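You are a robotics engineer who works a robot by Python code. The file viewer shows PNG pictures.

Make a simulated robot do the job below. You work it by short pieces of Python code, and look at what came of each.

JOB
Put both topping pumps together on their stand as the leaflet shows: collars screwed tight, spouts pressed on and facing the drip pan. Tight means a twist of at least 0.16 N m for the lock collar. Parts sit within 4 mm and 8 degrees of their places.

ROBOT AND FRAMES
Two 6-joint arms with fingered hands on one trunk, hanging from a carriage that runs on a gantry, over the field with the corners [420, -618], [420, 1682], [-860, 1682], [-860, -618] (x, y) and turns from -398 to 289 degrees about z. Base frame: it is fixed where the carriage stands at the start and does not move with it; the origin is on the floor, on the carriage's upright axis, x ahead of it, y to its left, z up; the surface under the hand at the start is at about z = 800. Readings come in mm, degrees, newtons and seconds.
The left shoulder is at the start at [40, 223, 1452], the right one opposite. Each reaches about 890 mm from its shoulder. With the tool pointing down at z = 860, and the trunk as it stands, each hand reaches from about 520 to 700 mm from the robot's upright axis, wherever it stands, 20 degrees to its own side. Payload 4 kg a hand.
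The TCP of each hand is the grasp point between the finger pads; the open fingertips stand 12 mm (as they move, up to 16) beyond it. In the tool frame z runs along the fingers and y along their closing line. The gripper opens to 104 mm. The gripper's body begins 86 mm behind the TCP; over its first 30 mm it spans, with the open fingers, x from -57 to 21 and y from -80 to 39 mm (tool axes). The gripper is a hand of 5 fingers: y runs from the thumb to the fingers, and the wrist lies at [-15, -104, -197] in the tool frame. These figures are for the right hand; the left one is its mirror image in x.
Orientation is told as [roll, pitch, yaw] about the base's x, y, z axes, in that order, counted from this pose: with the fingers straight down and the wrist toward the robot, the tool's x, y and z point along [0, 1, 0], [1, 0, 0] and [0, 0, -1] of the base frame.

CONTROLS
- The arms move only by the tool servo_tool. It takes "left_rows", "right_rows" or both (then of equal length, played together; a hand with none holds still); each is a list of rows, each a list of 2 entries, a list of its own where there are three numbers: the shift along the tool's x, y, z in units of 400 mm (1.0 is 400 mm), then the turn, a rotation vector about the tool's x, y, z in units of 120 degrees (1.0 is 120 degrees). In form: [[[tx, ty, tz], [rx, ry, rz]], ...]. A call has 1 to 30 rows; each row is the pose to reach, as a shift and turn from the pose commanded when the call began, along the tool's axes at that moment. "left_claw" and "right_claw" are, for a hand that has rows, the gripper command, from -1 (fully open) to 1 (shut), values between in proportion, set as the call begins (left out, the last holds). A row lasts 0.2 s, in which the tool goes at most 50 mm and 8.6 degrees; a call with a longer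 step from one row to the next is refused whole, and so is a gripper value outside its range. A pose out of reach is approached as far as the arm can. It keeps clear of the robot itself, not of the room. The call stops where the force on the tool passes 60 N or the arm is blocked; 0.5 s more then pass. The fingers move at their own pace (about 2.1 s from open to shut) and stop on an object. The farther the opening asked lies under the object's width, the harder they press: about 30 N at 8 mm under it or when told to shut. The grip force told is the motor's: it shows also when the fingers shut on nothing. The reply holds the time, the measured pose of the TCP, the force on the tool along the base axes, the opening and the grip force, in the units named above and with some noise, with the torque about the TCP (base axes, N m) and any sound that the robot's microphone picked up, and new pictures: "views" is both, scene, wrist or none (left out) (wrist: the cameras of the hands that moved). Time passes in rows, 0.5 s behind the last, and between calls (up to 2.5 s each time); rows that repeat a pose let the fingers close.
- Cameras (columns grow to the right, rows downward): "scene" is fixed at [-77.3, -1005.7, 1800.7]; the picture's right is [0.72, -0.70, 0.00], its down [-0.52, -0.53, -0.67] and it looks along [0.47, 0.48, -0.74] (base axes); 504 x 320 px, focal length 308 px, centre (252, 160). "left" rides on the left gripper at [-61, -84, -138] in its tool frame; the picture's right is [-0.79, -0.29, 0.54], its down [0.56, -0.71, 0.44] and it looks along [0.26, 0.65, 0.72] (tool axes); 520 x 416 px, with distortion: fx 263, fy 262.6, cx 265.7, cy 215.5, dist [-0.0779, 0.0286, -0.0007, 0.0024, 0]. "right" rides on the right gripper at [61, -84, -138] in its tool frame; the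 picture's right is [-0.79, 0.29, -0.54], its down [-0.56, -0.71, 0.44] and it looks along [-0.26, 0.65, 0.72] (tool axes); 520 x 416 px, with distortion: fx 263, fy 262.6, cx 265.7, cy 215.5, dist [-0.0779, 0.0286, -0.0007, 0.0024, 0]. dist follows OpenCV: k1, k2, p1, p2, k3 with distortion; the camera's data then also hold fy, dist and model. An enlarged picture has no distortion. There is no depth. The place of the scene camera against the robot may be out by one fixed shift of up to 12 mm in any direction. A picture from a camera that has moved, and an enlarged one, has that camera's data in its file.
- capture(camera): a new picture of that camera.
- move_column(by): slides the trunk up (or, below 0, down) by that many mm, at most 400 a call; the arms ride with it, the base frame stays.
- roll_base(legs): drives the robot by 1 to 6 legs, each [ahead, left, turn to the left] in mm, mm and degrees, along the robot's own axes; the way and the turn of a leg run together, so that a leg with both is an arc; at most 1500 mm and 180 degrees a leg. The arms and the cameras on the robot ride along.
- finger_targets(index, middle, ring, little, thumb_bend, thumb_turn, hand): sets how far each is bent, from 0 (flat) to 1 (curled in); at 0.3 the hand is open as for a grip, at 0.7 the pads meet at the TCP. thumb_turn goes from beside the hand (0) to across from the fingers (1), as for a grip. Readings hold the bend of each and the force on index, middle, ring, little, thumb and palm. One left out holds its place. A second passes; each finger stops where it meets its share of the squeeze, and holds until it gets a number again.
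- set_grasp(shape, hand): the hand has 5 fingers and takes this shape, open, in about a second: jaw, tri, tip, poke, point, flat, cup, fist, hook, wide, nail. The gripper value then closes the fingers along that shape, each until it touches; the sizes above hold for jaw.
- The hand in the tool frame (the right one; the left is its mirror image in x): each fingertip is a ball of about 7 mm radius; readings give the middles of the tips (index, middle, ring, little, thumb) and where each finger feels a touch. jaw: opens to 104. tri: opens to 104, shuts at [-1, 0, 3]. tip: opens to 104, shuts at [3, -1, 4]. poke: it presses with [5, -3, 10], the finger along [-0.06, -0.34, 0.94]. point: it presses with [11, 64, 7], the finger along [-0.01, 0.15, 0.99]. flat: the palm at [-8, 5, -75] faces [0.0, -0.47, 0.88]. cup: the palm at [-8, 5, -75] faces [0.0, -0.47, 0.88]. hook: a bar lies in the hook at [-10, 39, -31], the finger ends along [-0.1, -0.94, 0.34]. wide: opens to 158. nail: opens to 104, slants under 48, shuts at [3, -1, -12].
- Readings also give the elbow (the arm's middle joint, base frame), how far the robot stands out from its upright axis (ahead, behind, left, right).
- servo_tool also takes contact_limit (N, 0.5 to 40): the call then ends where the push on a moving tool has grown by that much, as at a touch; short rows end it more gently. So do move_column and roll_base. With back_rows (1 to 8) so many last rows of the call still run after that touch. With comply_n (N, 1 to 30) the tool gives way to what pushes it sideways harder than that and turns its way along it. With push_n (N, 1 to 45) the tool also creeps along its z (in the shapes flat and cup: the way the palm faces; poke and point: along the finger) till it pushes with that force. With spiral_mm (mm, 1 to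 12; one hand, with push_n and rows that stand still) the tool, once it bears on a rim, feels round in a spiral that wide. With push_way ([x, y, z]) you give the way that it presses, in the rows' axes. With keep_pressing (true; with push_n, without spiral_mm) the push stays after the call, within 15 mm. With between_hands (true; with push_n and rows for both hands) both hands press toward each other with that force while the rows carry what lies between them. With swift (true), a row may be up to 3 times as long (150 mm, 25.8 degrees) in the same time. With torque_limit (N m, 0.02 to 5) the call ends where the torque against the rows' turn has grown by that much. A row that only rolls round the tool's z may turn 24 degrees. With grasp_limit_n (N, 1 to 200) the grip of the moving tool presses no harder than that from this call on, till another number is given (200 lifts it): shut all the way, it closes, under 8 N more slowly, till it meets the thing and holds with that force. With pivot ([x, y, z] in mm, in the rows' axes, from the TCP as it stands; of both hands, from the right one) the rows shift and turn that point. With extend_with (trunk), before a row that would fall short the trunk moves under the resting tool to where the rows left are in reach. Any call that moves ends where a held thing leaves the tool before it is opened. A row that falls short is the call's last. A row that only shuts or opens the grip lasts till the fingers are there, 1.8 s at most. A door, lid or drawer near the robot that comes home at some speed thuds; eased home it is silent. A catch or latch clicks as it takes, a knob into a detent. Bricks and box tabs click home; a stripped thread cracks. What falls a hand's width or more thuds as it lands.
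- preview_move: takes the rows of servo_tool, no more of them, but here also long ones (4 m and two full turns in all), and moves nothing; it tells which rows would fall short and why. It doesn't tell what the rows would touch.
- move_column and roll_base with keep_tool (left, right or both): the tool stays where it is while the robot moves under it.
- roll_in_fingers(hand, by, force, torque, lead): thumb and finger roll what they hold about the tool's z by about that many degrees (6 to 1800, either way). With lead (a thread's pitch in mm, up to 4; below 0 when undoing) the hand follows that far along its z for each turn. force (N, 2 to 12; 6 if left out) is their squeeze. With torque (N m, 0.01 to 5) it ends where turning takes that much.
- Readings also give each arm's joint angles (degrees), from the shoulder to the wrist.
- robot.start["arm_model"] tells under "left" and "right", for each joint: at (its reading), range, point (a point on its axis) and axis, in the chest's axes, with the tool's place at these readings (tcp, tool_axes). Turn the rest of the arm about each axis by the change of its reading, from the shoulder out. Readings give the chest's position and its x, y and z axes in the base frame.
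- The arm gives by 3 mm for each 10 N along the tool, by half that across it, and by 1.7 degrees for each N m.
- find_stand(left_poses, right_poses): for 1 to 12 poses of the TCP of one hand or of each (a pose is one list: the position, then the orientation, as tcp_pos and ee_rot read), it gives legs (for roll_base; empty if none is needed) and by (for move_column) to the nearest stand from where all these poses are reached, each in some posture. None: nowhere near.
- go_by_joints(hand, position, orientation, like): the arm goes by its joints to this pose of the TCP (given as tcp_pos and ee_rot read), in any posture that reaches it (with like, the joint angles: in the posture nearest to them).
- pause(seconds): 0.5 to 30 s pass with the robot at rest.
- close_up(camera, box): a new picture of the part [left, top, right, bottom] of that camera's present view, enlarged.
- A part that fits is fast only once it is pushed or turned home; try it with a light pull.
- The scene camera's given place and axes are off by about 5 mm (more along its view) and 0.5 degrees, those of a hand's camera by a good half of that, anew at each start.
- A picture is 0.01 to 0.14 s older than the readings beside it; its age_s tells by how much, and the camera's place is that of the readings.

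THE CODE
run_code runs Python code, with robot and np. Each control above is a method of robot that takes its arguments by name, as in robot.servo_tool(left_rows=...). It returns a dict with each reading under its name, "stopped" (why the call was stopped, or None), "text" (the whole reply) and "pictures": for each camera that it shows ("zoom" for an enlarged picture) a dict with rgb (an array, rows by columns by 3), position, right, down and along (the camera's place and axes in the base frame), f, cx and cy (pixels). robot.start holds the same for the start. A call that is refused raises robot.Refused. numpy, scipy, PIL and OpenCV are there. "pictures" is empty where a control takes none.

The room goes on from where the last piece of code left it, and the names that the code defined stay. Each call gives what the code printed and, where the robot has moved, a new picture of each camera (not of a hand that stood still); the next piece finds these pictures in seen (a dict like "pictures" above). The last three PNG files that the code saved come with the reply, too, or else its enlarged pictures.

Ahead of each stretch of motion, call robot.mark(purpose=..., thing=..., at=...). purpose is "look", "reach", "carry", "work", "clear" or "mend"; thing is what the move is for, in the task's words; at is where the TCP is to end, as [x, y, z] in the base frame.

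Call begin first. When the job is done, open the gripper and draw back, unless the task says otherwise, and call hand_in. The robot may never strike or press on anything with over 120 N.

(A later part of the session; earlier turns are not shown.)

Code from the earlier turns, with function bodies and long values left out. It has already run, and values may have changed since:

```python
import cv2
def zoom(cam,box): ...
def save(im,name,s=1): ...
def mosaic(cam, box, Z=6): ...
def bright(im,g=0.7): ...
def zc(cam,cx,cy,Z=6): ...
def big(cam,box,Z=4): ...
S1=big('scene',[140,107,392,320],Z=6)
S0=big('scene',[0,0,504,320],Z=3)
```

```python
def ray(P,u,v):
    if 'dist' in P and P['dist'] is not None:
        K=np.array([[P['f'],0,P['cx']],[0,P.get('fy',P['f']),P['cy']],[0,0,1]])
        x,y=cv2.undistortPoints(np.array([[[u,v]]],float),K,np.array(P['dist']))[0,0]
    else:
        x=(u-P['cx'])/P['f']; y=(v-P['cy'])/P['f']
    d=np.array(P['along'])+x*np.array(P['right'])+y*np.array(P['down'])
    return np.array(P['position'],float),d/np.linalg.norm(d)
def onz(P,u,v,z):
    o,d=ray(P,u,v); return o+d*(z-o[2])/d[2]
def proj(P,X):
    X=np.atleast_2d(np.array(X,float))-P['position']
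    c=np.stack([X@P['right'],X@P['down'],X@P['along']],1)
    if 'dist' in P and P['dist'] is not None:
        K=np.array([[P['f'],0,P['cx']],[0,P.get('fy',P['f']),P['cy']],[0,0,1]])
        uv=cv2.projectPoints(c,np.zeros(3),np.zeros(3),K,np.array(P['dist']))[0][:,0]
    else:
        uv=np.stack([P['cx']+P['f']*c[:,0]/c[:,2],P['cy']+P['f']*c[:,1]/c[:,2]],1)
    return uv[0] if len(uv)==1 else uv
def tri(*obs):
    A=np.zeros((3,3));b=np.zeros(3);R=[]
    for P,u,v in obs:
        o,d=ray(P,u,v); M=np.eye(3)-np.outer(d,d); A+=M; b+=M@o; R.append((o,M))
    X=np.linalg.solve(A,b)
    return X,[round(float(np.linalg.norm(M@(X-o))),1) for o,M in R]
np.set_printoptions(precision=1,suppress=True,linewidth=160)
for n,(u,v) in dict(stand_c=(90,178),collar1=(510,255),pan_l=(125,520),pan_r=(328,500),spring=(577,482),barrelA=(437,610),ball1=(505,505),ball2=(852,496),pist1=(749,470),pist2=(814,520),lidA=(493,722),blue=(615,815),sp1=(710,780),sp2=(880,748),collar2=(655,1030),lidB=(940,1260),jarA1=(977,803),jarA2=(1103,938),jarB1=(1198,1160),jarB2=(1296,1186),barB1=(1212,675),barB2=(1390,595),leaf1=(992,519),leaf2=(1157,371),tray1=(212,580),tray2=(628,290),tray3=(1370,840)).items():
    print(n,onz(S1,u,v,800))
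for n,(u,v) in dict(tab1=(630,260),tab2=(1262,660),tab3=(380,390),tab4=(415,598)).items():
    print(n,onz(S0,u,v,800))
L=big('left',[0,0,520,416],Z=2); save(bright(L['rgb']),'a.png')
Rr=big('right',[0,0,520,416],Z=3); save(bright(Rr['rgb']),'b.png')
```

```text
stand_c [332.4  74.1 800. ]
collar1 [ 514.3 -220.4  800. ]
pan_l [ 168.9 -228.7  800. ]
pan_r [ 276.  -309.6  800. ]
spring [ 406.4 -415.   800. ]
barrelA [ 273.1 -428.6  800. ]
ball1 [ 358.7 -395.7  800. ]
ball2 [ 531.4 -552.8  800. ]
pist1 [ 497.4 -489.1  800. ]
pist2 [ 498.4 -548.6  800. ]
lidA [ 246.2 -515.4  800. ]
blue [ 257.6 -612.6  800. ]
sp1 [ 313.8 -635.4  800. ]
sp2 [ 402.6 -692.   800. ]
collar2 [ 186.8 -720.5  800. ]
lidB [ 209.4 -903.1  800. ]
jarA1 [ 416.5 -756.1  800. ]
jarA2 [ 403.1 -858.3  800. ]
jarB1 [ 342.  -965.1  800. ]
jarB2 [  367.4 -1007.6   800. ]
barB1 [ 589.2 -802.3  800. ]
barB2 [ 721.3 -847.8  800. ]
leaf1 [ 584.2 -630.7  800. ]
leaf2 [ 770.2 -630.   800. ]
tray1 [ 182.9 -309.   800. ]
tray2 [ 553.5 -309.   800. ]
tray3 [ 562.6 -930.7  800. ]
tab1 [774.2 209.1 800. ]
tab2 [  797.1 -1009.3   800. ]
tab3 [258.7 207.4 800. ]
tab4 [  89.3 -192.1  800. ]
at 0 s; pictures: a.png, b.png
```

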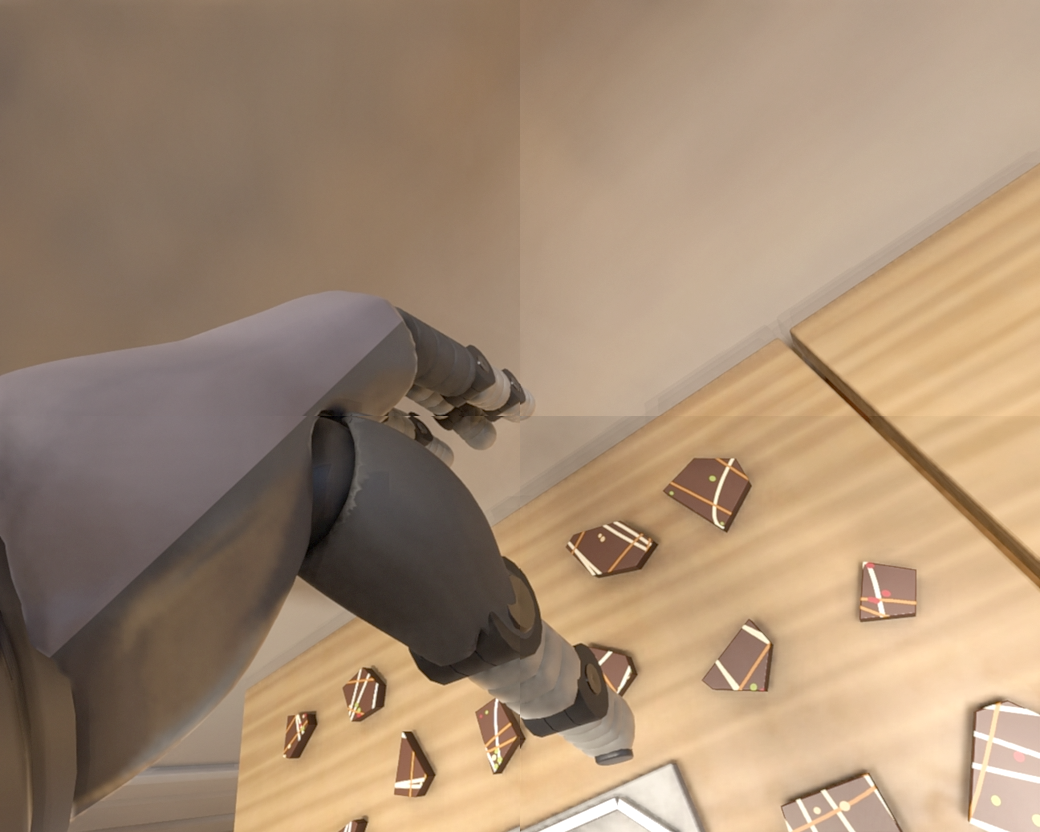

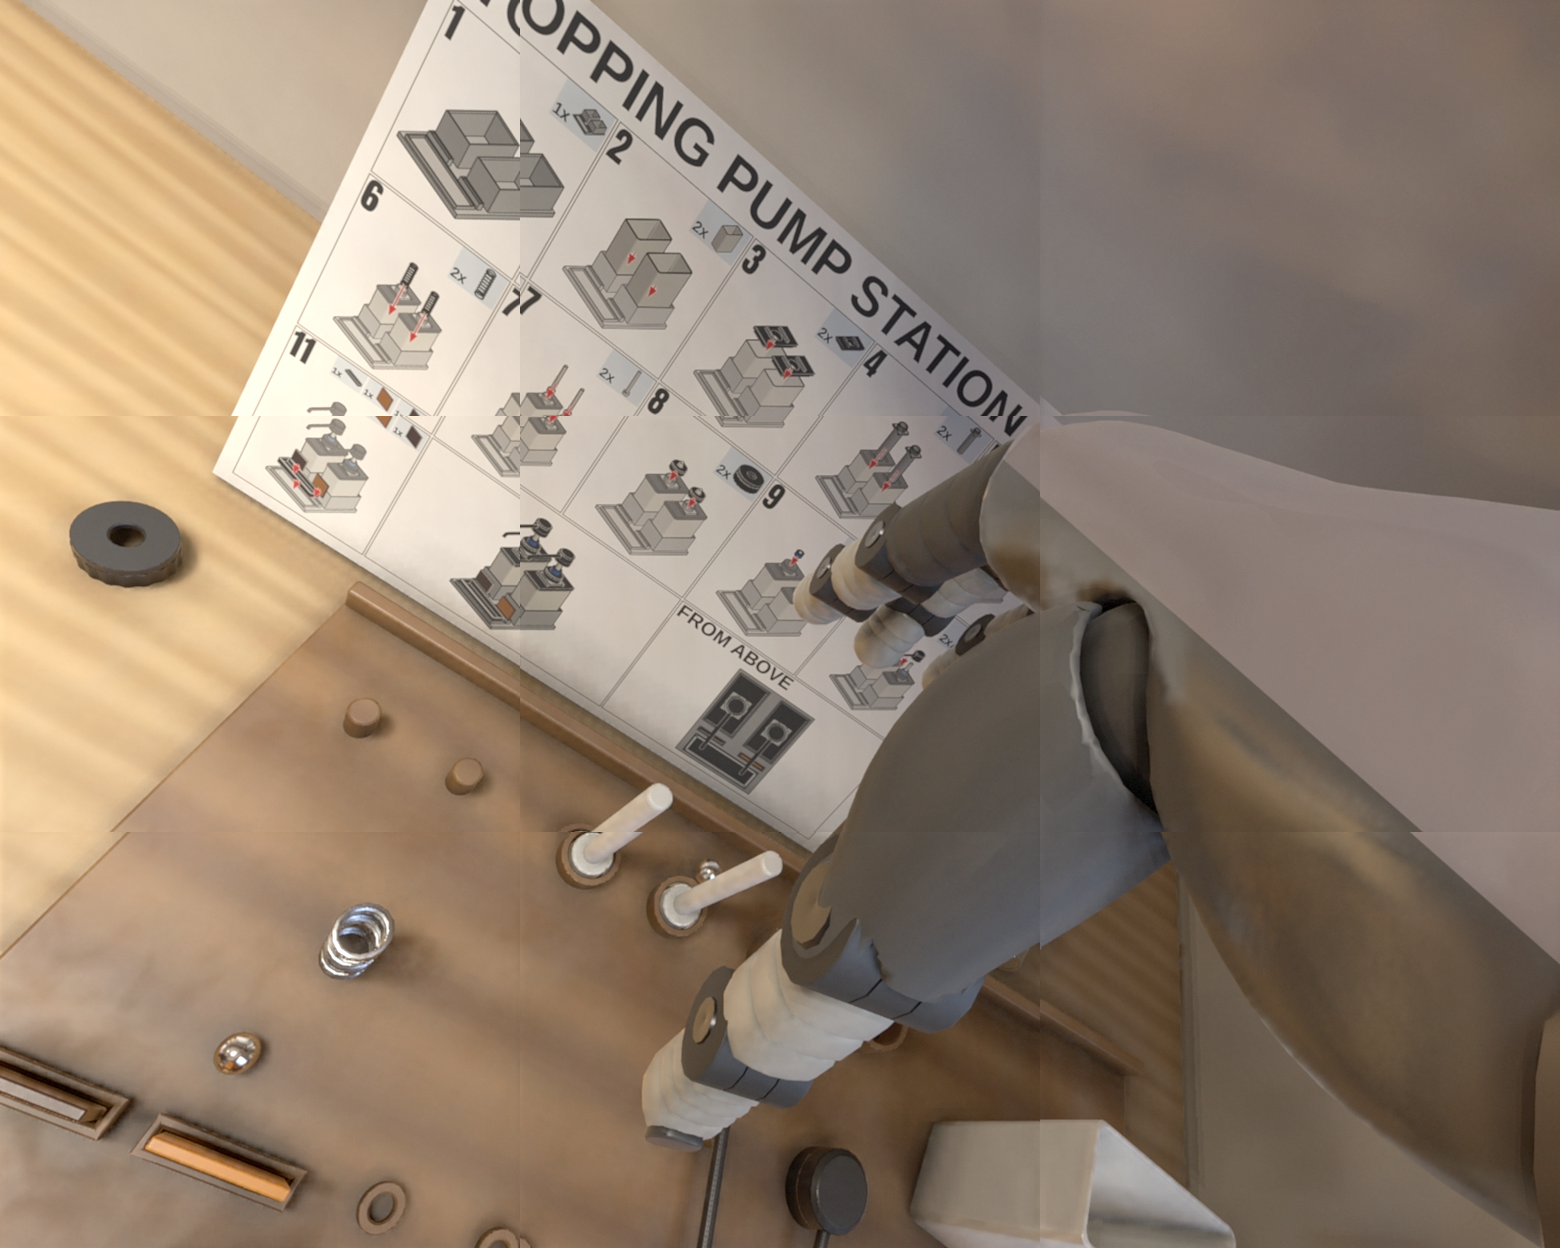

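```python
import time
def onplane(P,u,v,ax,val):
    o,d=ray(P,u,v); return o+d*(val-o[ax])/d[ax]
for u,v in [(1045,30),(1512,180),(980,5)]: print('shelf back',onplane(S0,u,v,0,810))
zs=onplane(S0,1512,180,0,810)[2]
for u,v in [(690,0),(1495,362),(1100,165)]: print('shelf front',onz(S0,u,v,zs))
# leaflet top corners: plane leaning; assume y=-630 for right edge
print('leaf top right',onplane(S1,1203,117,1,-630.5))
lt=onplane(S1,1203,117,1,-630.5)
print('leaf top left',onz(S0,773,241,lt[2]))
from scipy.spatial.transform import Rotation as Rot
AM=robot.start['arm_model']
R0=np.array([[0,1,0],[1,0,0],[0,0,-1.]]).T
def rpy2R(e): return Rot.from_euler('xyz',e,degrees=True).as_matrix()@R0
def R2rpy(R): return Rot.from_matrix(R@R0.T).as_euler('xyz',degrees=True)
def rodr(a,t):
    x,y,z=a; c,s=np.cos(t),np.sin(t); C=1-c
    return np.array([[c+x*x*C,x*y*C-z*s,x*z*C+y*s],[y*x*C+z*s,c+y*y*C,y*z*C-x*s],[z*x*C-y*s,z*y*C+x*s,c+z*z*C]])
MM={}
for h in AM:
    m=AM[h]; ax=np.array(m['axis']); n=np.linalg.norm(ax,axis=1); n[n==0]=1
    U,_,Vt=np.linalg.svd(np.array(m['tool_axes']).T)
    MM[h]=dict(at=np.array(m['at']),pt=np.array(m['point']),ax=ax/n[:,None],rng=np.array(m['range']),tcp=np.array(m['tcp']),R=U@Vt)
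def fk(h,q):
    m=MM[h]; R=np.eye(3); t=np.zeros(3); pts=[];axs=[]
    for i in range(7):
        p=R@m['pt'][i]+t; a=R@m['ax'][i]; pts.append(p); axs.append(a)
        if i==2: continue
        Q=rodr(a,np.radians(q[i]-m['at'][i])); R=Q@R; t=Q@(t-p)+p
    return R@m['tcp']+t,R@m['R'],np.array(pts),np.array(axs)
JI=[0,1,3,4,5,6]
def ik(h,p,R,q0,it=60):
    q=np.array(q0,float); m=MM[h]
    for k in range(it):
        x,Rx,pts,axs=fk(h,q)
        e=np.r_[p-x,Rot.from_matrix(R@Rx.T).as_rotvec()*200]
        if np.linalg.norm(e)<0.2: break
        J=np.stack([np.r_[np.cross(axs[i],x-pts[i]),axs[i]*200] for i in JI],1)
        dq=J.T@np.linalg.solve(J@J.T+100*np.eye(6),e)
        dq=np.degrees(dq); dq*=min(1,20/np.abs(dq).max())
        q[JI]+=dq; q=np.clip(q,m['rng'][:,0],m['rng'][:,1])
    return q,np.linalg.norm(e)
for h in AM:
    print(h,fk(h,[0]*7)[:3])
```

```text
shelf back [ 810.  -514.2 1413.4]
shelf back [ 810.  -944.5 1422.5]
shelf back [ 810.  -432.4 1415.6]
shelf front [ 586.5 -222.8 1422.5]
shelf front [  563.7 -1010.   1422.5]
shelf front [ 598.  -706.5 1422.5]
leaf top right [ 728.4 -630.5 1066.8]
leaf top left [ 720.4 -218.7 1066.8]
left (array([   4.7,  270.6, -873.4]), array([[-0. ,  0.8, -0.6],
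       [ 1. ,  0. , -0. ],
       [-0. , -0.6, -0.8]]), array([[  40. ,  152.4,    0. ],
       [  40. ,  223. ,    0. ],
       [  40. ,  223. , -103.2],
       [  70.3,  223. , -344.1],
       [  40. ,  223. , -443. ],
       [  40.1,  285.6, -653. ],
       [  40. ,  285.6, -708.1]]))
right (array([   4.6, -270.7, -873.4]), array([[-0. ,  0.8, -0.6],
       [ 1. ,  0. , -0. ],
       [-0. , -0.6, -0.8]]), array([[  40. , -152.3,    0. ],
       [  40. , -223. ,    0. ],
       [  40. , -223. , -103.2],
       [  70.2, -223. , -344.1],
       [  39.9, -223. , -442.9],
       [  39.9, -285.6, -653. ],
       [  39.9, -285.6, -708. ]]))
at 0 s; pictures: none, as the robot has not moved
```

```python
def big(cam,box,Z=4):
    W,H=(504,320) if cam=='scene' else (520,416)
    ov=1.0 if cam=='scene' else 0.88
    w,h=W/Z,H/Z
    l,t,r_,b=box
    nx=max(1,int(np.ceil((r_-l-w)/(w*ov)-1e-6))+1); ny=max(1,int(np.ceil((b-t-h)/(h*ov)-1e-6))+1)
    xs=np.linspace(l,r_-w,nx) if nx>1 else [(l+r_-w)/2]
    ys=np.linspace(t,b-h,ny) if ny>1 else [(t+b-h)/2]
    ps=[]
    for y0 in ys:
        for x0 in xs:
            x0=float(np.clip(x0,0,W-w)); y0=float(np.clip(y0,0,H-h))
            ps.append(zoom(cam,[x0,y0,min(W,x0+w),min(H,y0+h)]))
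    f=max(p['f'] for p in ps)
    ext=np.array([[(0-p['cx'])/p['f'],(0-p['cy'])/p['f'],(p['rgb'].shape[1]-p['cx'])/p['f'],(p['rgb'].shape[0]-p['cy'])/p['f']] for p in ps])
    x0,y0=ext[:,0].min(),ext[:,1].min(); x1,y1=ext[:,2].max(),ext[:,3].max()
    cx,cy=-x0*f,-y0*f; Wo,Ho=int(round((x1-x0)*f)),int(round((y1-y0)*f))
    out=np.zeros((Ho,Wo,3),np.uint8)
    for p in ps:
        s=f/p['f']; M=np.array([[s,0,cx-s*p['cx']],[0,s,cy-s*p['cy']]])
        im=cv2.warpAffine(p['rgb'],M,(Wo,Ho),flags=cv2.INTER_CUBIC,borderMode=cv2.BORDER_REPLICATE)
        mk=cv2.warpAffine(np.ones(p['rgb'].shape[:2],np.uint8),M,(Wo,Ho),flags=cv2.INTER_NEAREST)>0
        out[mk]=im[mk]
    P={k:v for k,v in ps[0].items() if k!='rgb'}; P.update(f=f,cx=cx,cy=cy,rgb=out)
    return P
A=big('scene',[336,160,504,320],Z=6); save(bright(A['rgb'],0.5),'a.png')
B=big('scene',[130,90,214,196],Z=6); save(bright(B['rgb'],1.0),'b.png',2)
for u,v in [(1105,960),(1512,500),(1300,740)]:
    o,d=ray(S0,u,v); print(np.degrees(np.arctan2(d[1],d[0])),d*100)
print(onz(S0,1050,960,800),onz(S0,1262,665,800))
```

```text
-6.921153830226267 [ 39.7  -4.8 -91.7]
-5.449719382546866 [ 80.8  -7.7 -58.4]
-5.953920005765449 [ 62.5  -6.5 -77.8]
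[  316.6 -1020.2   800. ] [  790.2 -1012.5   800. ]
at 0 s; pictures: a.png, b.png
```

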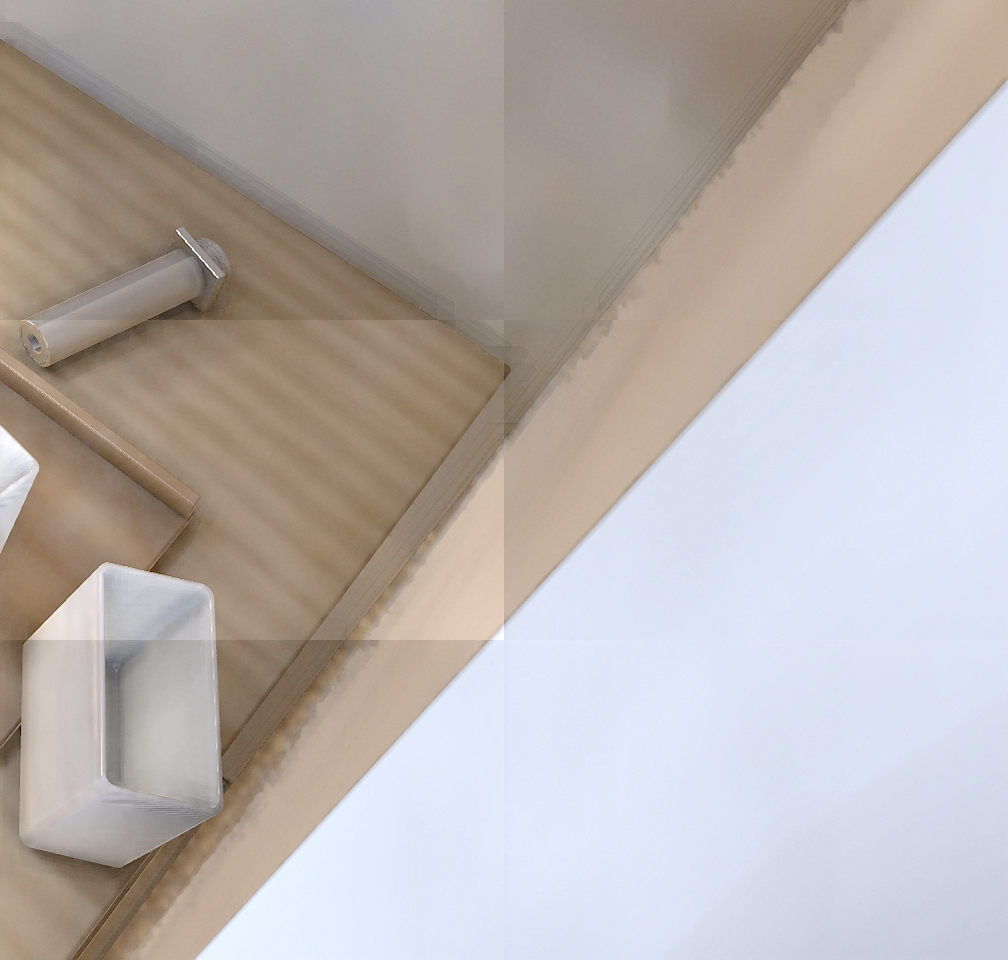

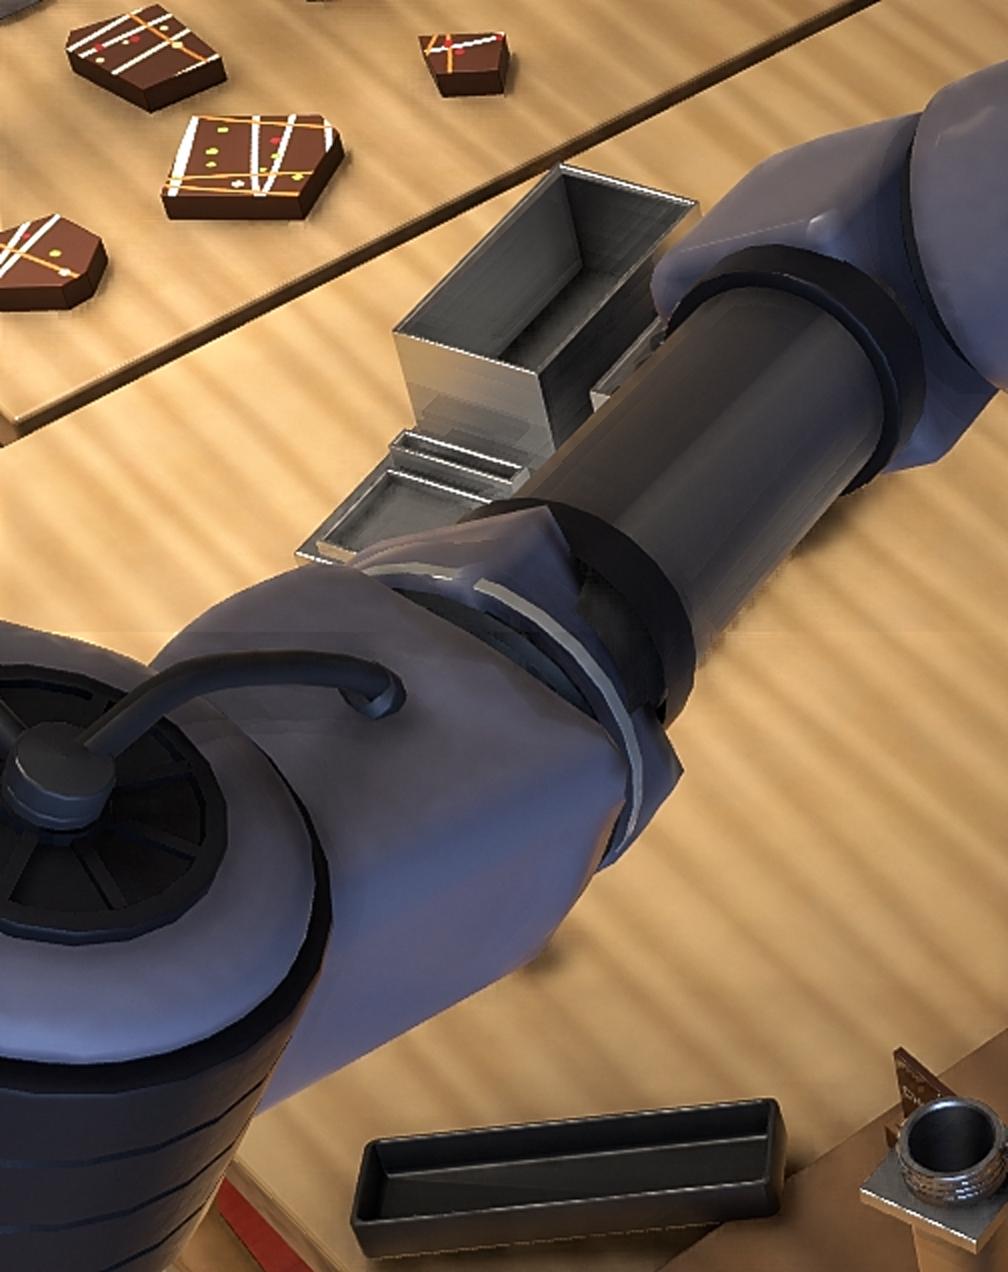

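```python
for u,v in [(505,440),(850,0),(680,230)]:
    print('corner',onplane(A,u,v,0,815))
for u,v in [(505,440),(110,955),(350,640)]:
    print('line',onz(A,u,v,800),onz(A,u,v,0))
for u,v in [(505,372),(225,745),(75,955)]:
    print('table edge',onz(A,u,v,800))
for u,v in [(196,958),(505,622),(1007,80)]:
    o,d=ray(A,u,v); print('blue',d*100, onplane(A,u,v,1,-1060))
# stand (B was saved at 2x)
def f2(u,v): return u/2-0.25,v/2-0.25
print('plate corner',onz(B,*f2(296,555),808))
for z in [860,870,880]:
    c=np.array([onz(B,*f2(*p),z) for p in [(394,332),(538,374),(697,204),(560,165)]]); print(z,c, np.linalg.norm(c-np.roll(c,1,0),axis=1))
print(onz(B,*f2(416,428),808),onz(B,*f2(553,455),808))
C=big('scene',[300,208,384,314],Z=6); save(bright(C['rgb'],0.7),'a.png',2)
```

```text
corner [  815.  -1035.3   711.5]
corner [  815.  -1030.9  1136.6]
corner [  815.  -1036.8   950.1]
line [  742.5 -1032.9   800. ] [ 1397.9 -1054.7     0. ]
line [  327.7 -1027.4   800. ] [  651.5 -1044.8     0. ]
line [  561.8 -1029.9   800. ] [ 1072.7 -1049.3     0. ]
table edge [  787.4 -1011.4   800. ]
table edge [  460.6 -1012.2   800. ]
table edge [  315.2 -1015.3   800. ]
blue [ 39.8  -4.8 -91.6] [  373.7 -1060.    762.1]
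blue [ 57.8  -6.5 -81.3] [  408.  -1060.   1117.7]
blue [ 79.9  -8.5 -59.5] [  431.3 -1060.   1422. ]
plate corner [328.5  67.6 808. ]
860 [[404.2  94.9 860. ]
 [430.4  34.4 860. ]
 [537.9  77.6 860. ]
 [512.7 138.  860. ]] [116.7  65.9 115.9  65.5]
870 [[399.1  83.2 870. ]
 [425.   23.3 870. ]
 [531.3  66.1 870. ]
 [506.4 125.9 870. ]] [115.5  65.2 114.6  64.8]
880 [[394.   71.5 880. ]
 [419.6  12.3 880. ]
 [524.8  54.6 880. ]
 [500.1 113.7 880. ]] [114.2  64.5 113.4  64.1]
[403.9  98.4 808. ] [434.2  46.3 808. ]
at 0 s; pictures: a.png
```

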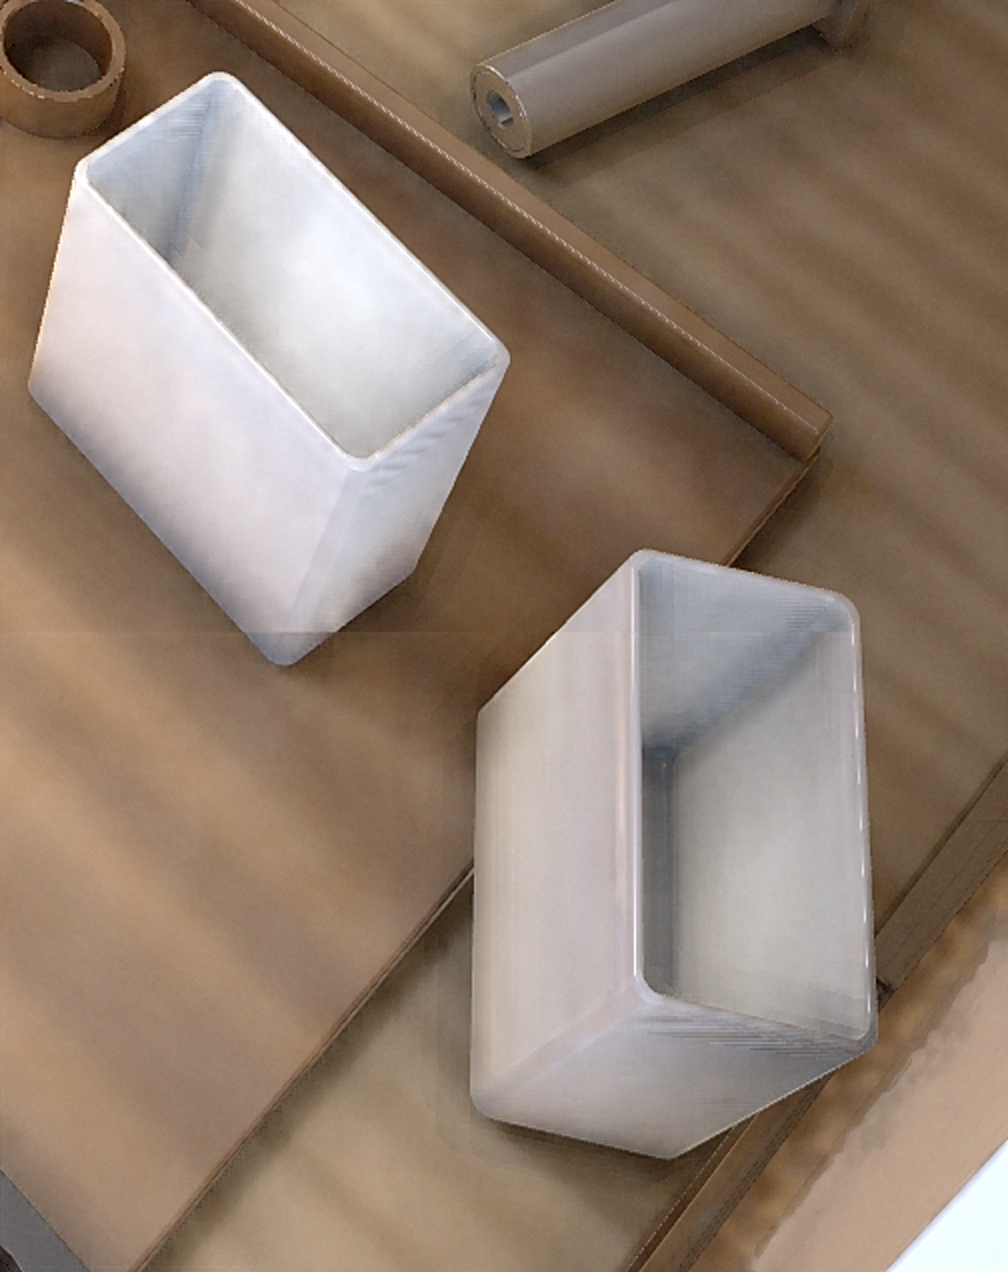

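```python
Rr=big('right',[0,150,340,416],Z=4); save(bright(Rr['rgb']),'a.png')
print({k:v for k,v in Rr.items() if k!='rgb'})
D=big('scene',[196,140,280,246],Z=6); save(bright(D['rgb'],0.8),'b.png',2)
```

```text
{'position': array([ 353.3, -397.4, 1234.4]), 'right': array([ 0.3, -0.8,  0.5]), 'down': array([-0.7, -0.6, -0.4]), 'along': array([ 0.6, -0.3, -0.7]), 'f': 1042.6, 'cx': np.float64(1122.7746202531644), 'cy': np.float64(284.48492747529957), 'age_s': 0.041}
at 0 s; pictures: a.png, b.png
```

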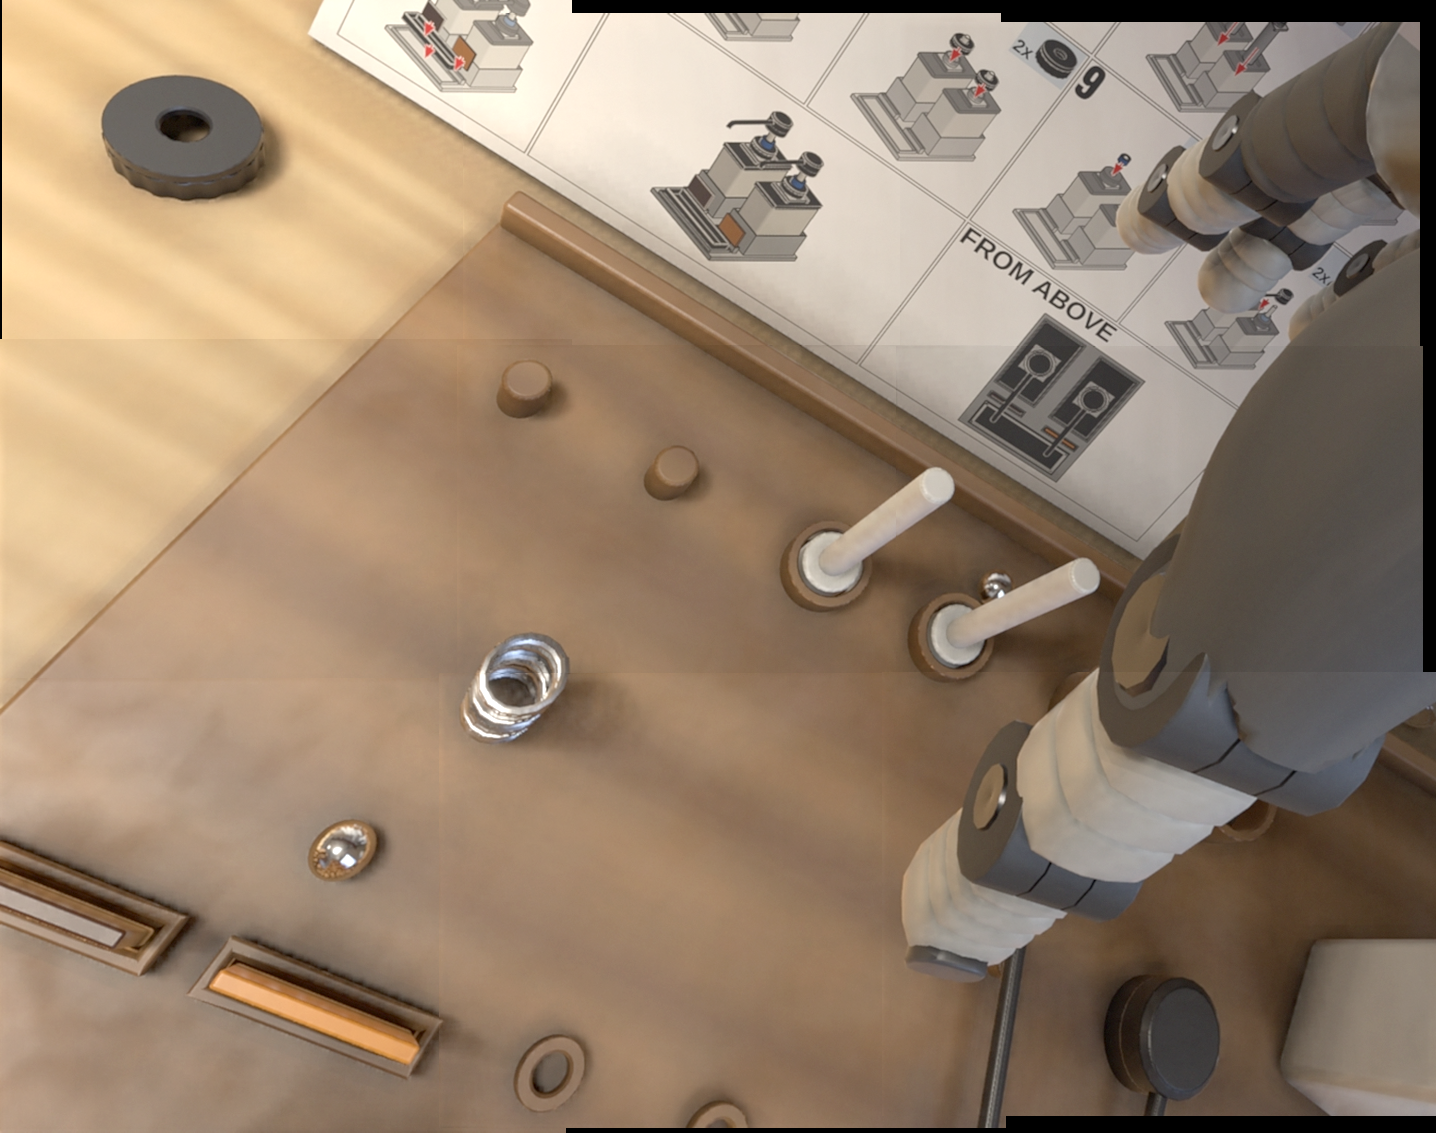

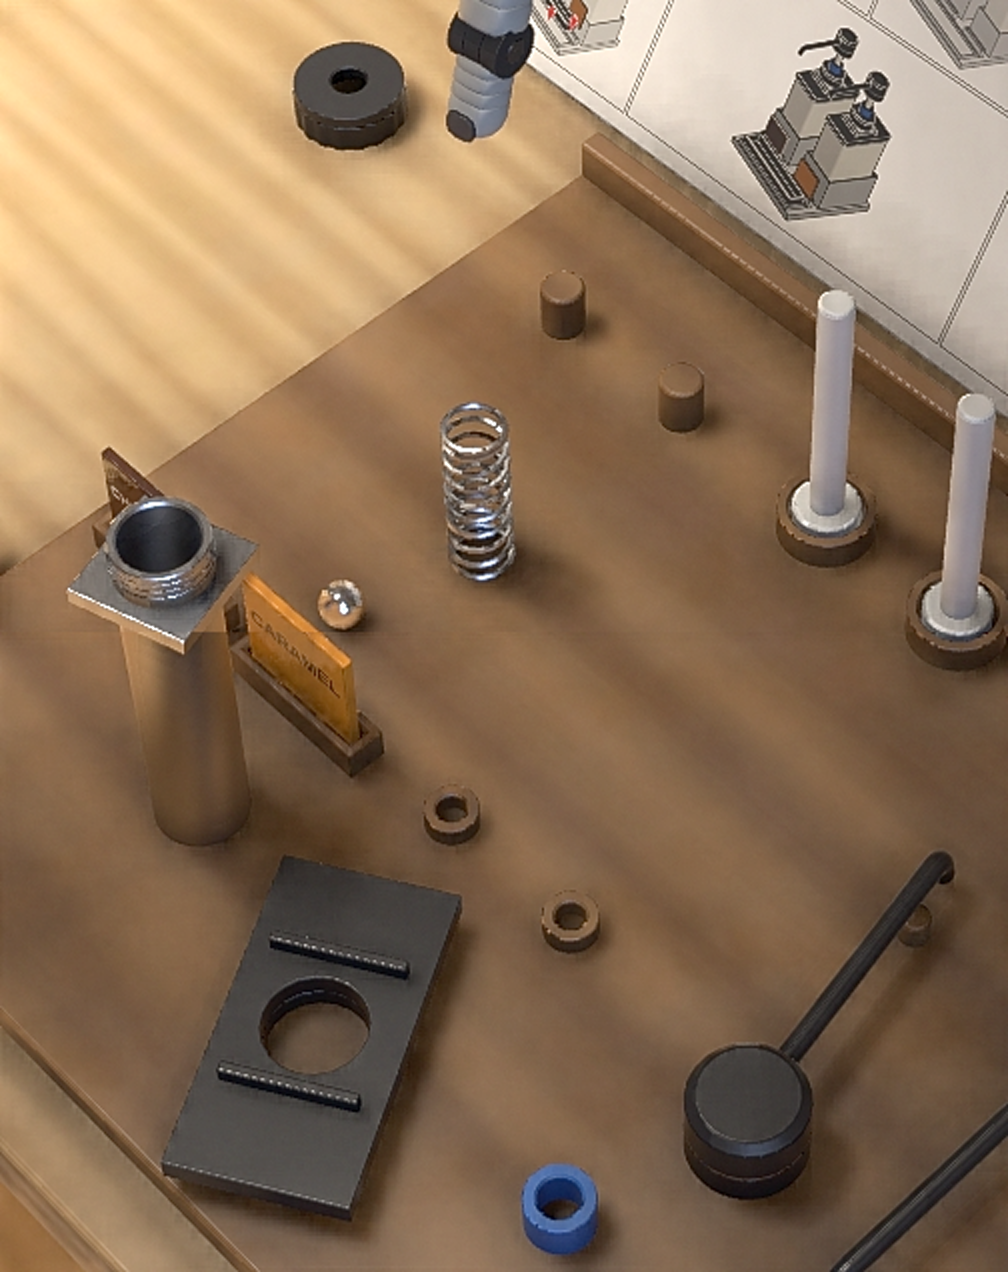

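```python
def scaled(P,s):
    Q=dict(P); Q['rgb']=cv2.resize(P['rgb'],None,fx=s,fy=s,interpolation=cv2.INTER_CUBIC)
    Q['f']=P['f']*s; Q['cx']=(P['cx']+0.5)*s-0.5; Q['cy']=(P['cy']+0.5)*s-0.5
    if 'fy' in P: Q['fy']=P['fy']*s
    return Q
D2=scaled(D,2); C2=scaled(C,2)
LM=dict(collar=((349,81),(183,124)),peg1=((563,286),(527,380)),peg2=((682,379),(677,465)),p1=((836,304),(938,485)),p2=((976,408),(1083,575)),spring=((475,428),(524,673)),ball=((341,604),(343,850)),ring1=((452,807),(550,1073)),railtop=((583,145),(503,207)),railbot=((583,177),(501,224)),leafl=((627,113),(526,154)),leaf2=((941,344),(858,363)),cardh=((351,757),(410,1077)))
for n,(a,b) in LM.items(): print(n,*tri((D2,*a),(Rr,*b)))
from scipy.optimize import least_squares
def boxfit(P,top,bot,z0,x0):
    def model(p):
        cx,cy,th,L,W,H=p; c,s=np.cos(np.radians(th)),np.sin(np.radians(th))
        f=lambda a,b,z:[cx+c*a*L/2-s*b*W/2,cy+s*a*L/2+c*b*W/2,z]
        return np.r_[np.concatenate([proj(P,f(a,b,z0+H))-np.array(uv) for (a,b),uv in top]),np.concatenate([proj(P,f(a,b,z0))-np.array(uv) for (a,b),uv in bot])]
    r=least_squares(model,x0); return r.x,r.fun
print(boxfit(C2,[((1,1),(70,168)),((1,-1),(218,64)),((-1,-1),(518,358)),((-1,1),(360,478))],[((1,1),(25,390)),((-1,1),(283,673)),((-1,-1),(421,569))],803,[440,-810,85,108,58,130]))
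print(boxfit(C2,[((1,1),(633,545)),((1,-1),(858,598)),((-1,-1),(877,1055)),((-1,1),(634,997))],[((1,1),(478,705)),((-1,1),(469,1114)),((-1,-1),(678,1163))],800,[400,-950,35,108,58,130]))
```

```text
collar [ 565.3 -160.9  738.8] [3.7, 3.7]
peg1 [ 522.  -336.7  791.7] [4.6, 4.6]
peg2 [ 518.9 -402.6  798.6] [5.2, 5.2]
p1 [ 515.2 -477.8  905.6] [6.3, 6.3]
p2 [ 513.7 -540.2  908.1] [6.1, 6.1]
spring [ 422.1 -400.1  847.9] [2.5, 2.5]
ball [ 368.3 -386.7  786.6] [1.4, 1.4]
ring1 [ 337.8 -477.4  793.2] [1.2, 1.2]
railtop [ 583.3 -282.8  783.1] [5.9, 5.9]
railbot [ 584.4 -282.5  765. ] [6.9, 6.9]
leafl [ 619.3 -269.8  766.9] [6.9, 6.9]
leaf2 [ 609.2 -445.9  784.2] [7.2, 7.2]
cardh [ 326.  -440.9  795. ] [0.9, 0.9]
(array([ 432.3, -810.6,   81.6,  109.2,   55.4,  122.3]), array([ 2.2,  1.4,  3.1,  2.9, -2.5,  0.8,  4. , -3.4, -6.5, -3.8, -1.5,  4.1,  0.7, -1.9]))
(array([ 401.3, -967.1,   31.8,  111.6,   57.1,  115.6]), array([-19.3,  -7.9, -12.2,  -9.1, -26.8, -21.6, -35.5, -24.6,  36.4,  19.5,  23.9,  21. ,  42.7,  29. ]))
at 0 s; pictures: none, as the robot has not moved
```

```python
def boxfit6(P,top,bot,dims,x0):
    L,W,H=dims
    def pts(p,ab,z):
        R=Rot.from_euler('xyz',p[3:6],degrees=True).as_matrix(); return p[:3]+R@np.array([ab[0]*L/2,ab[1]*W/2,z])
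    def model(p):
        return np.r_[np.concatenate([proj(P,pts(p,ab,H))-np.array(uv) for ab,uv in top]),np.concatenate([proj(P,pts(p,ab,0))-np.array(uv) for ab,uv in bot])]
    r=least_squares(model,x0); 
    print('top',np.array([pts(r.x,ab,H) for ab in [(1,1),(1,-1),(-1,-1),(-1,1)]]))
    print('bot',np.array([pts(r.x,ab,0) for ab in [(1,1),(1,-1),(-1,-1),(-1,1)]]))
    return r.x,r.fun
print(boxfit6(C2,[((1,1),(70,168)),((1,-1),(218,64)),((-1,-1),(518,358)),((-1,1),(360,478))],[((1,1),(25,390)),((-1,1),(283,673)),((-1,-1),(421,569))],(109.2,55.4,122.3),np.array([440,-810,803,0,0,85.])))
print(boxfit6(C2,[((1,1),(633,545)),((1,-1),(858,598)),((-1,-1),(877,1055)),((-1,1),(634,997))],[((1,1),(478,705)),((-1,1),(469,1114)),((-1,-1),(678,1163))],(109.2,55.4,122.3),np.array([400,-950,800,0,0,35.])))
P=robot.start['pictures']['right']
print(onz(P,41.5,176.5,818),onz(Rr,183,124,818),onz(D2,349,81,818))
for n,(a,b) in LM.items(): print(n,onz(D2,*a,810),onz(Rr,*b,810))
E=big('scene',[320,245,404,320],Z=6); save(bright(E['rgb'],0.7),'a.png',2)
```

```text
top [[ 411.8 -752.5  926.5]
 [ 466.6 -760.8  927. ]
 [ 450.1 -868.8  927.6]
 [ 395.3 -860.4  927.1]]
bot [[ 412.8 -753.3  804.2]
 [ 467.5 -761.7  804.7]
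 [ 451.1 -869.6  805.3]
 [ 396.3 -861.3  804.8]]
(array([ 431.9, -811.5,  804.7,   -0.5,    0.3,   81.3]), array([ 0.3,  1.4,  2.3,  2.5, -3.8,  0.6,  1.3, -3.2, -4.1, -3.8,  0.3,  4.4,  3.7, -1.8]))
top [[  428.   -920.1   928.5]
 [  459.7  -965.2   922.3]
 [  370.  -1026.9   913.4]
 [  338.4  -981.9   919.6]]
bot [[  428.3  -903.2   807.3]
 [  460.   -948.3   801.1]
 [  370.3 -1010.    792.3]
 [  338.7  -965.    798.5]]
(array([ 399.3, -956.6,  799.8,    6.4,   -4.6,   34.6]), array([ 3.1,  1.9, -2.1, -1. , -3.9, -2.2,  2.5,  0.7,  0.2, -4.2, -1.3,  1.9,  1.7,  2.7]))
[ 535.4 -199.9  818. ] [ 534.3 -199.8  818. ] [ 514.  -222.8  818. ]
collar [ 518.8 -216.4  810. ] [ 537.8 -196.   810. ]
peg1 [ 506.3 -348.2  810. ] [ 519.4 -340.5  810. ]
peg2 [ 506.5 -409.1  810. ] [ 519.8 -403.9  810. ]
p1 [ 570.3 -422.4  810. ] [ 571.3 -503.3  810. ]
p2 [ 570.7 -489.9  810. ] [ 570.8 -585.9  810. ]
spring [ 439.5 -375.1  810. ] [ 431.3 -401.6  810. ]
ball [ 356.8 -400.2  810. ] [ 368.6 -388.   810. ]
ring1 [ 329.8 -485.6  810. ] [ 339.4 -475.   810. ]
railtop [ 559.3 -302.2  810. ] [ 575.7 -290.3  810. ]
railbot [ 548.1 -314.1  810. ] [ 568.9 -294.4  810. ]
leafl [ 582.5 -301.6  810. ] [ 601.9 -281.8  810. ]
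leaf2 [ 583.4 -461.3  810. ] [ 602.4 -444.2  810. ]
cardh [ 319.3 -448.8  810. ] [ 327.7 -439.9  810. ]
at 0 s; pictures: a.png
```

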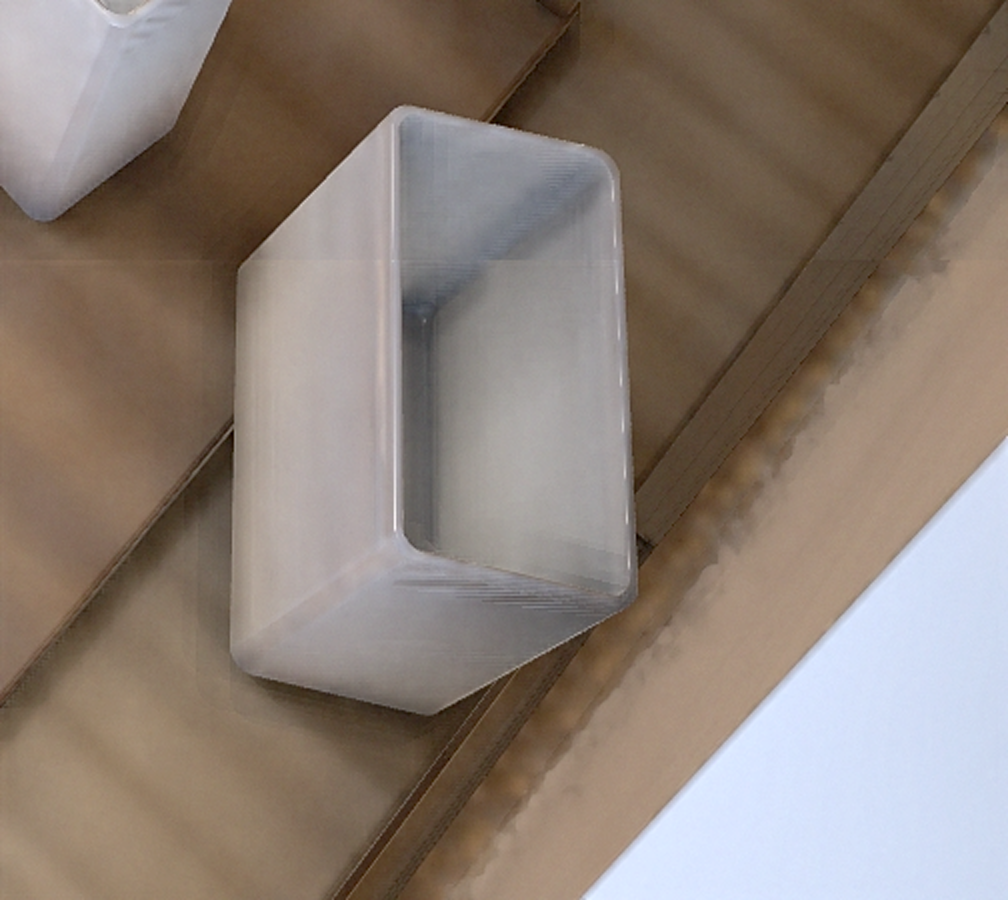

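```python
def Rz(a): a=np.radians(a); return np.array([[np.cos(a),-np.sin(a),0],[np.sin(a),np.cos(a),0],[0,0,1]])
def to_chest(b,p,R): Q=Rz(b[2]); return Q.T@(np.array(p,float)-[b[0],b[1],b[3]]),Q.T@R
def from_chest(b,p): return np.array(p)@Rz(b[2]).T+[b[0],b[1],b[3]]
def spheres(h,q,hand=True):
    x,R,pts,axs=fk(h,q); S=[]
    def seg(a,b,r0,r1,n):
        for t in np.linspace(0,1,n): S.append(np.r_[a+(b-a)*t,r0+(r1-r0)*t])
    seg(pts[1],pts[2],85,75,2); seg(pts[2],pts[3],60,60,4); S.append(np.r_[pts[3],85]); seg(pts[3],pts[4],75,65,2)
    fa=pts[4]-axs[4]*210 if (pts[5]-pts[4])@axs[4]<0 else pts[4]+axs[4]*210
    seg(pts[4],fa,55,58,4); S.append(np.r_[pts[5],58]); S.append(np.r_[pts[6],48])
    s=1 if h=='right' else -1
    if hand:
        for c,r in [((-15,-65,-150),42),((-18,-25,-110),45),((61,-84,-138),25),((-18,20,-85),42)]:
            S.append(np.r_[x+R@np.array([s*c[0],c[1],c[2]]),r])
    return np.array(S)
def fing(h,q):
    x,R,pts,axs=fk(h,q); s=1 if h=='right' else -1
    return np.array([np.r_[x+R@np.array([s*c[0],c[1],c[2]]),r] for c,r in [((10,58,0),15),((-45,58,-10),15),((0,-56,0),13),((10,58,-45),16),((-45,58,-45),16),((0,-55,-50),16)]])
ENV=dict(back=([812,-3000,0],[2000,3000,3000]),side=([-3000,-2000,0],[2000,-1028,3000]),shelf=([565,-1100,1380],[900,3000,1800]),table=([120,-1100,0],[900,210,800]),table2=([250,200,0],[900,1200,815]),
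 leaf1=([585,-635,800],[800,-200,870]),leaf2=([620,-635,800],[800,-200,935]),leaf3=([655,-635,800],[800,-200,1000]),leaf4=([690,-635,800],[800,-200,1075]))
def clear(S,env=None):
    env=env or ENV; best=(1e9,None)
    for n,(lo,hi) in env.items():
        d=np.linalg.norm(np.maximum(0,np.maximum(np.array(lo)-S[:,:3],S[:,:3]-np.array(hi))),axis=1)-S[:,3]
        i=d.argmin()
        if d[i]<best[0]: best=(round(float(d[i]),0),n,int(i))
    return best
def wsph(b,S): S=S.copy(); S[:,:3]=from_chest(b,S[:,:3]); return S
def margin(h,q):
    r=MM[h]['rng']; return min(min(q[i]-r[i,0],r[i,1]-q[i]) for i in JI)
qL=np.array(robot.start['left_joint angles']); qR=np.array(robot.start['right_joint angles'])
# reach map, left hand, chest frame
for z in [-640,-520,-400]:
  for yaw in [-70,-35,0,35]:
    print('z',z,'yaw',yaw)
    for x in [650,550,450,350,250]:
        s=''
        for y in [600,500,400,300,200,100,0,-100]:
            q,e=ik('left',np.array([x,y,z]),rpy2R([0,0,yaw]),qL,40)
            s+=('%4.0f'%margin('left',q) if e<1 else '   .')
        print('  x',x,s)
```

```text
z -640 yaw -70
  x 650    .   .   .   .   .   .   .   .
  x 550    .   .   .   .  22  17   .   .
  x 450    .   .  41  38  27  14   3   .
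  x 350    .  40  44  42  28  12   .   .
  x 250    .  49  45  43  29  10   .   .
z -640 yaw -35
  x 650    .   .   .   .   .   .   .   .
  x 550    .   .  18  33  22  12   3   .
  x 450    .  42  47  35  22   9   .   .
  x 350    .  59  52  38  22   5   .   .
  x 250   49  39  34  34  22   3   .   .
z -640 yaw 0
  x 650    .   .   .   .   .   .   .   .
  x 550    .   .  36  26  16   6   .   .
  x 450   28  50  40  27  14   2   .   .
  x 350   59  49  43  28  12   .   .   .
  x 250   38  31  31  28  10   .   .   .
z -640 yaw 35
  x 650    .   .   .   .   .   .   .   .
  x 550    .  25  30  21  12   4   .   .
  x 450   43  43  32  20   9   .   .   .
  x 350   55  47  34  19   6   .   .   .
  x 250   37  33  33  19   4   .   .   .
z -520 yaw -70
  x 650    .   .   .   .   .   .   .   .
  x 550    .   .  31  30  27  14   3   .
  x 450    .  29  31  29  25  11   .   .
  x 350   29  42  43  33  26   7   .   .
  x 250   45  29  26  20  16   1   .   .
z -520 yaw -35
  x 650    .   .   .  32  22  12   3   .
  x 550    .  49  48  36  22   8   .   .
  x 450   49  56  48  40  21   3   .   .
  x 350   53  41  33  25  21   .   .   .
  x 250   15   .  13  16  13   .   .   .
z -520 yaw 0
  x 650    .   .  36  26  15   6   .   .
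  x 550   42  52  41  27  13   0   .   .
  x 450   66  53  43  29   9   .   .   .
  x 350   36  34  30  25   5   .   .   .
  x 250    .   .  16  16   0   .   .   .
z -520 yaw 35
  x 650    .  25  30  20  11   3   .   .
  x 550   51  44  32  19   7   .   .   .
  x 450   62  51  36  18   1   .   .   .
  x 350   38  39  32  16   .   .   .   .
  x 250    5  15  23  15   .   .   .   .
z -400 yaw -70
  x 650    .   .   .  25  25  15   6   .
  x 550    .  17  17  16  14  12   .   .
  x 450   15  25  27  20   9   6   .   .
  x 350   36  40  27  15  10   .   .   .
  x 250    .   .   .   .   .   .   .   .
z -400 yaw -35
  x 650    .   .  38  34  22   9   .   .
  x 550   36  38  36  30  21   4   .   .
  x 450   49  46  31  23  20   .   .   .
  x 350    .   .   .   7   5   .   .   .
  x 250    .   .   .   .   .   .   .   .
z -400 yaw 0
  x 650    .  49  39  27  14   2   .   .
  x 550   53  47  39  29  10   .   .   .
  x 450   50  35  25  21   4   .   .   .
  x 350    .   .   .   5   .   .   .   .
  x 250    .   .   .   .   .   .   .   .
z -400 yaw 35
  x 650   34  42  31  20   8   .   .   .
  x 550   49  40  33  18   2   .   .   .
  x 450   45  33  28  16   .   .   .   .
  x 350    .   .  11  11   .   .   .   .
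  x 250    .   .   .   .   .   .   .   .
at 0 s; pictures: none, as the robot has not moved
```

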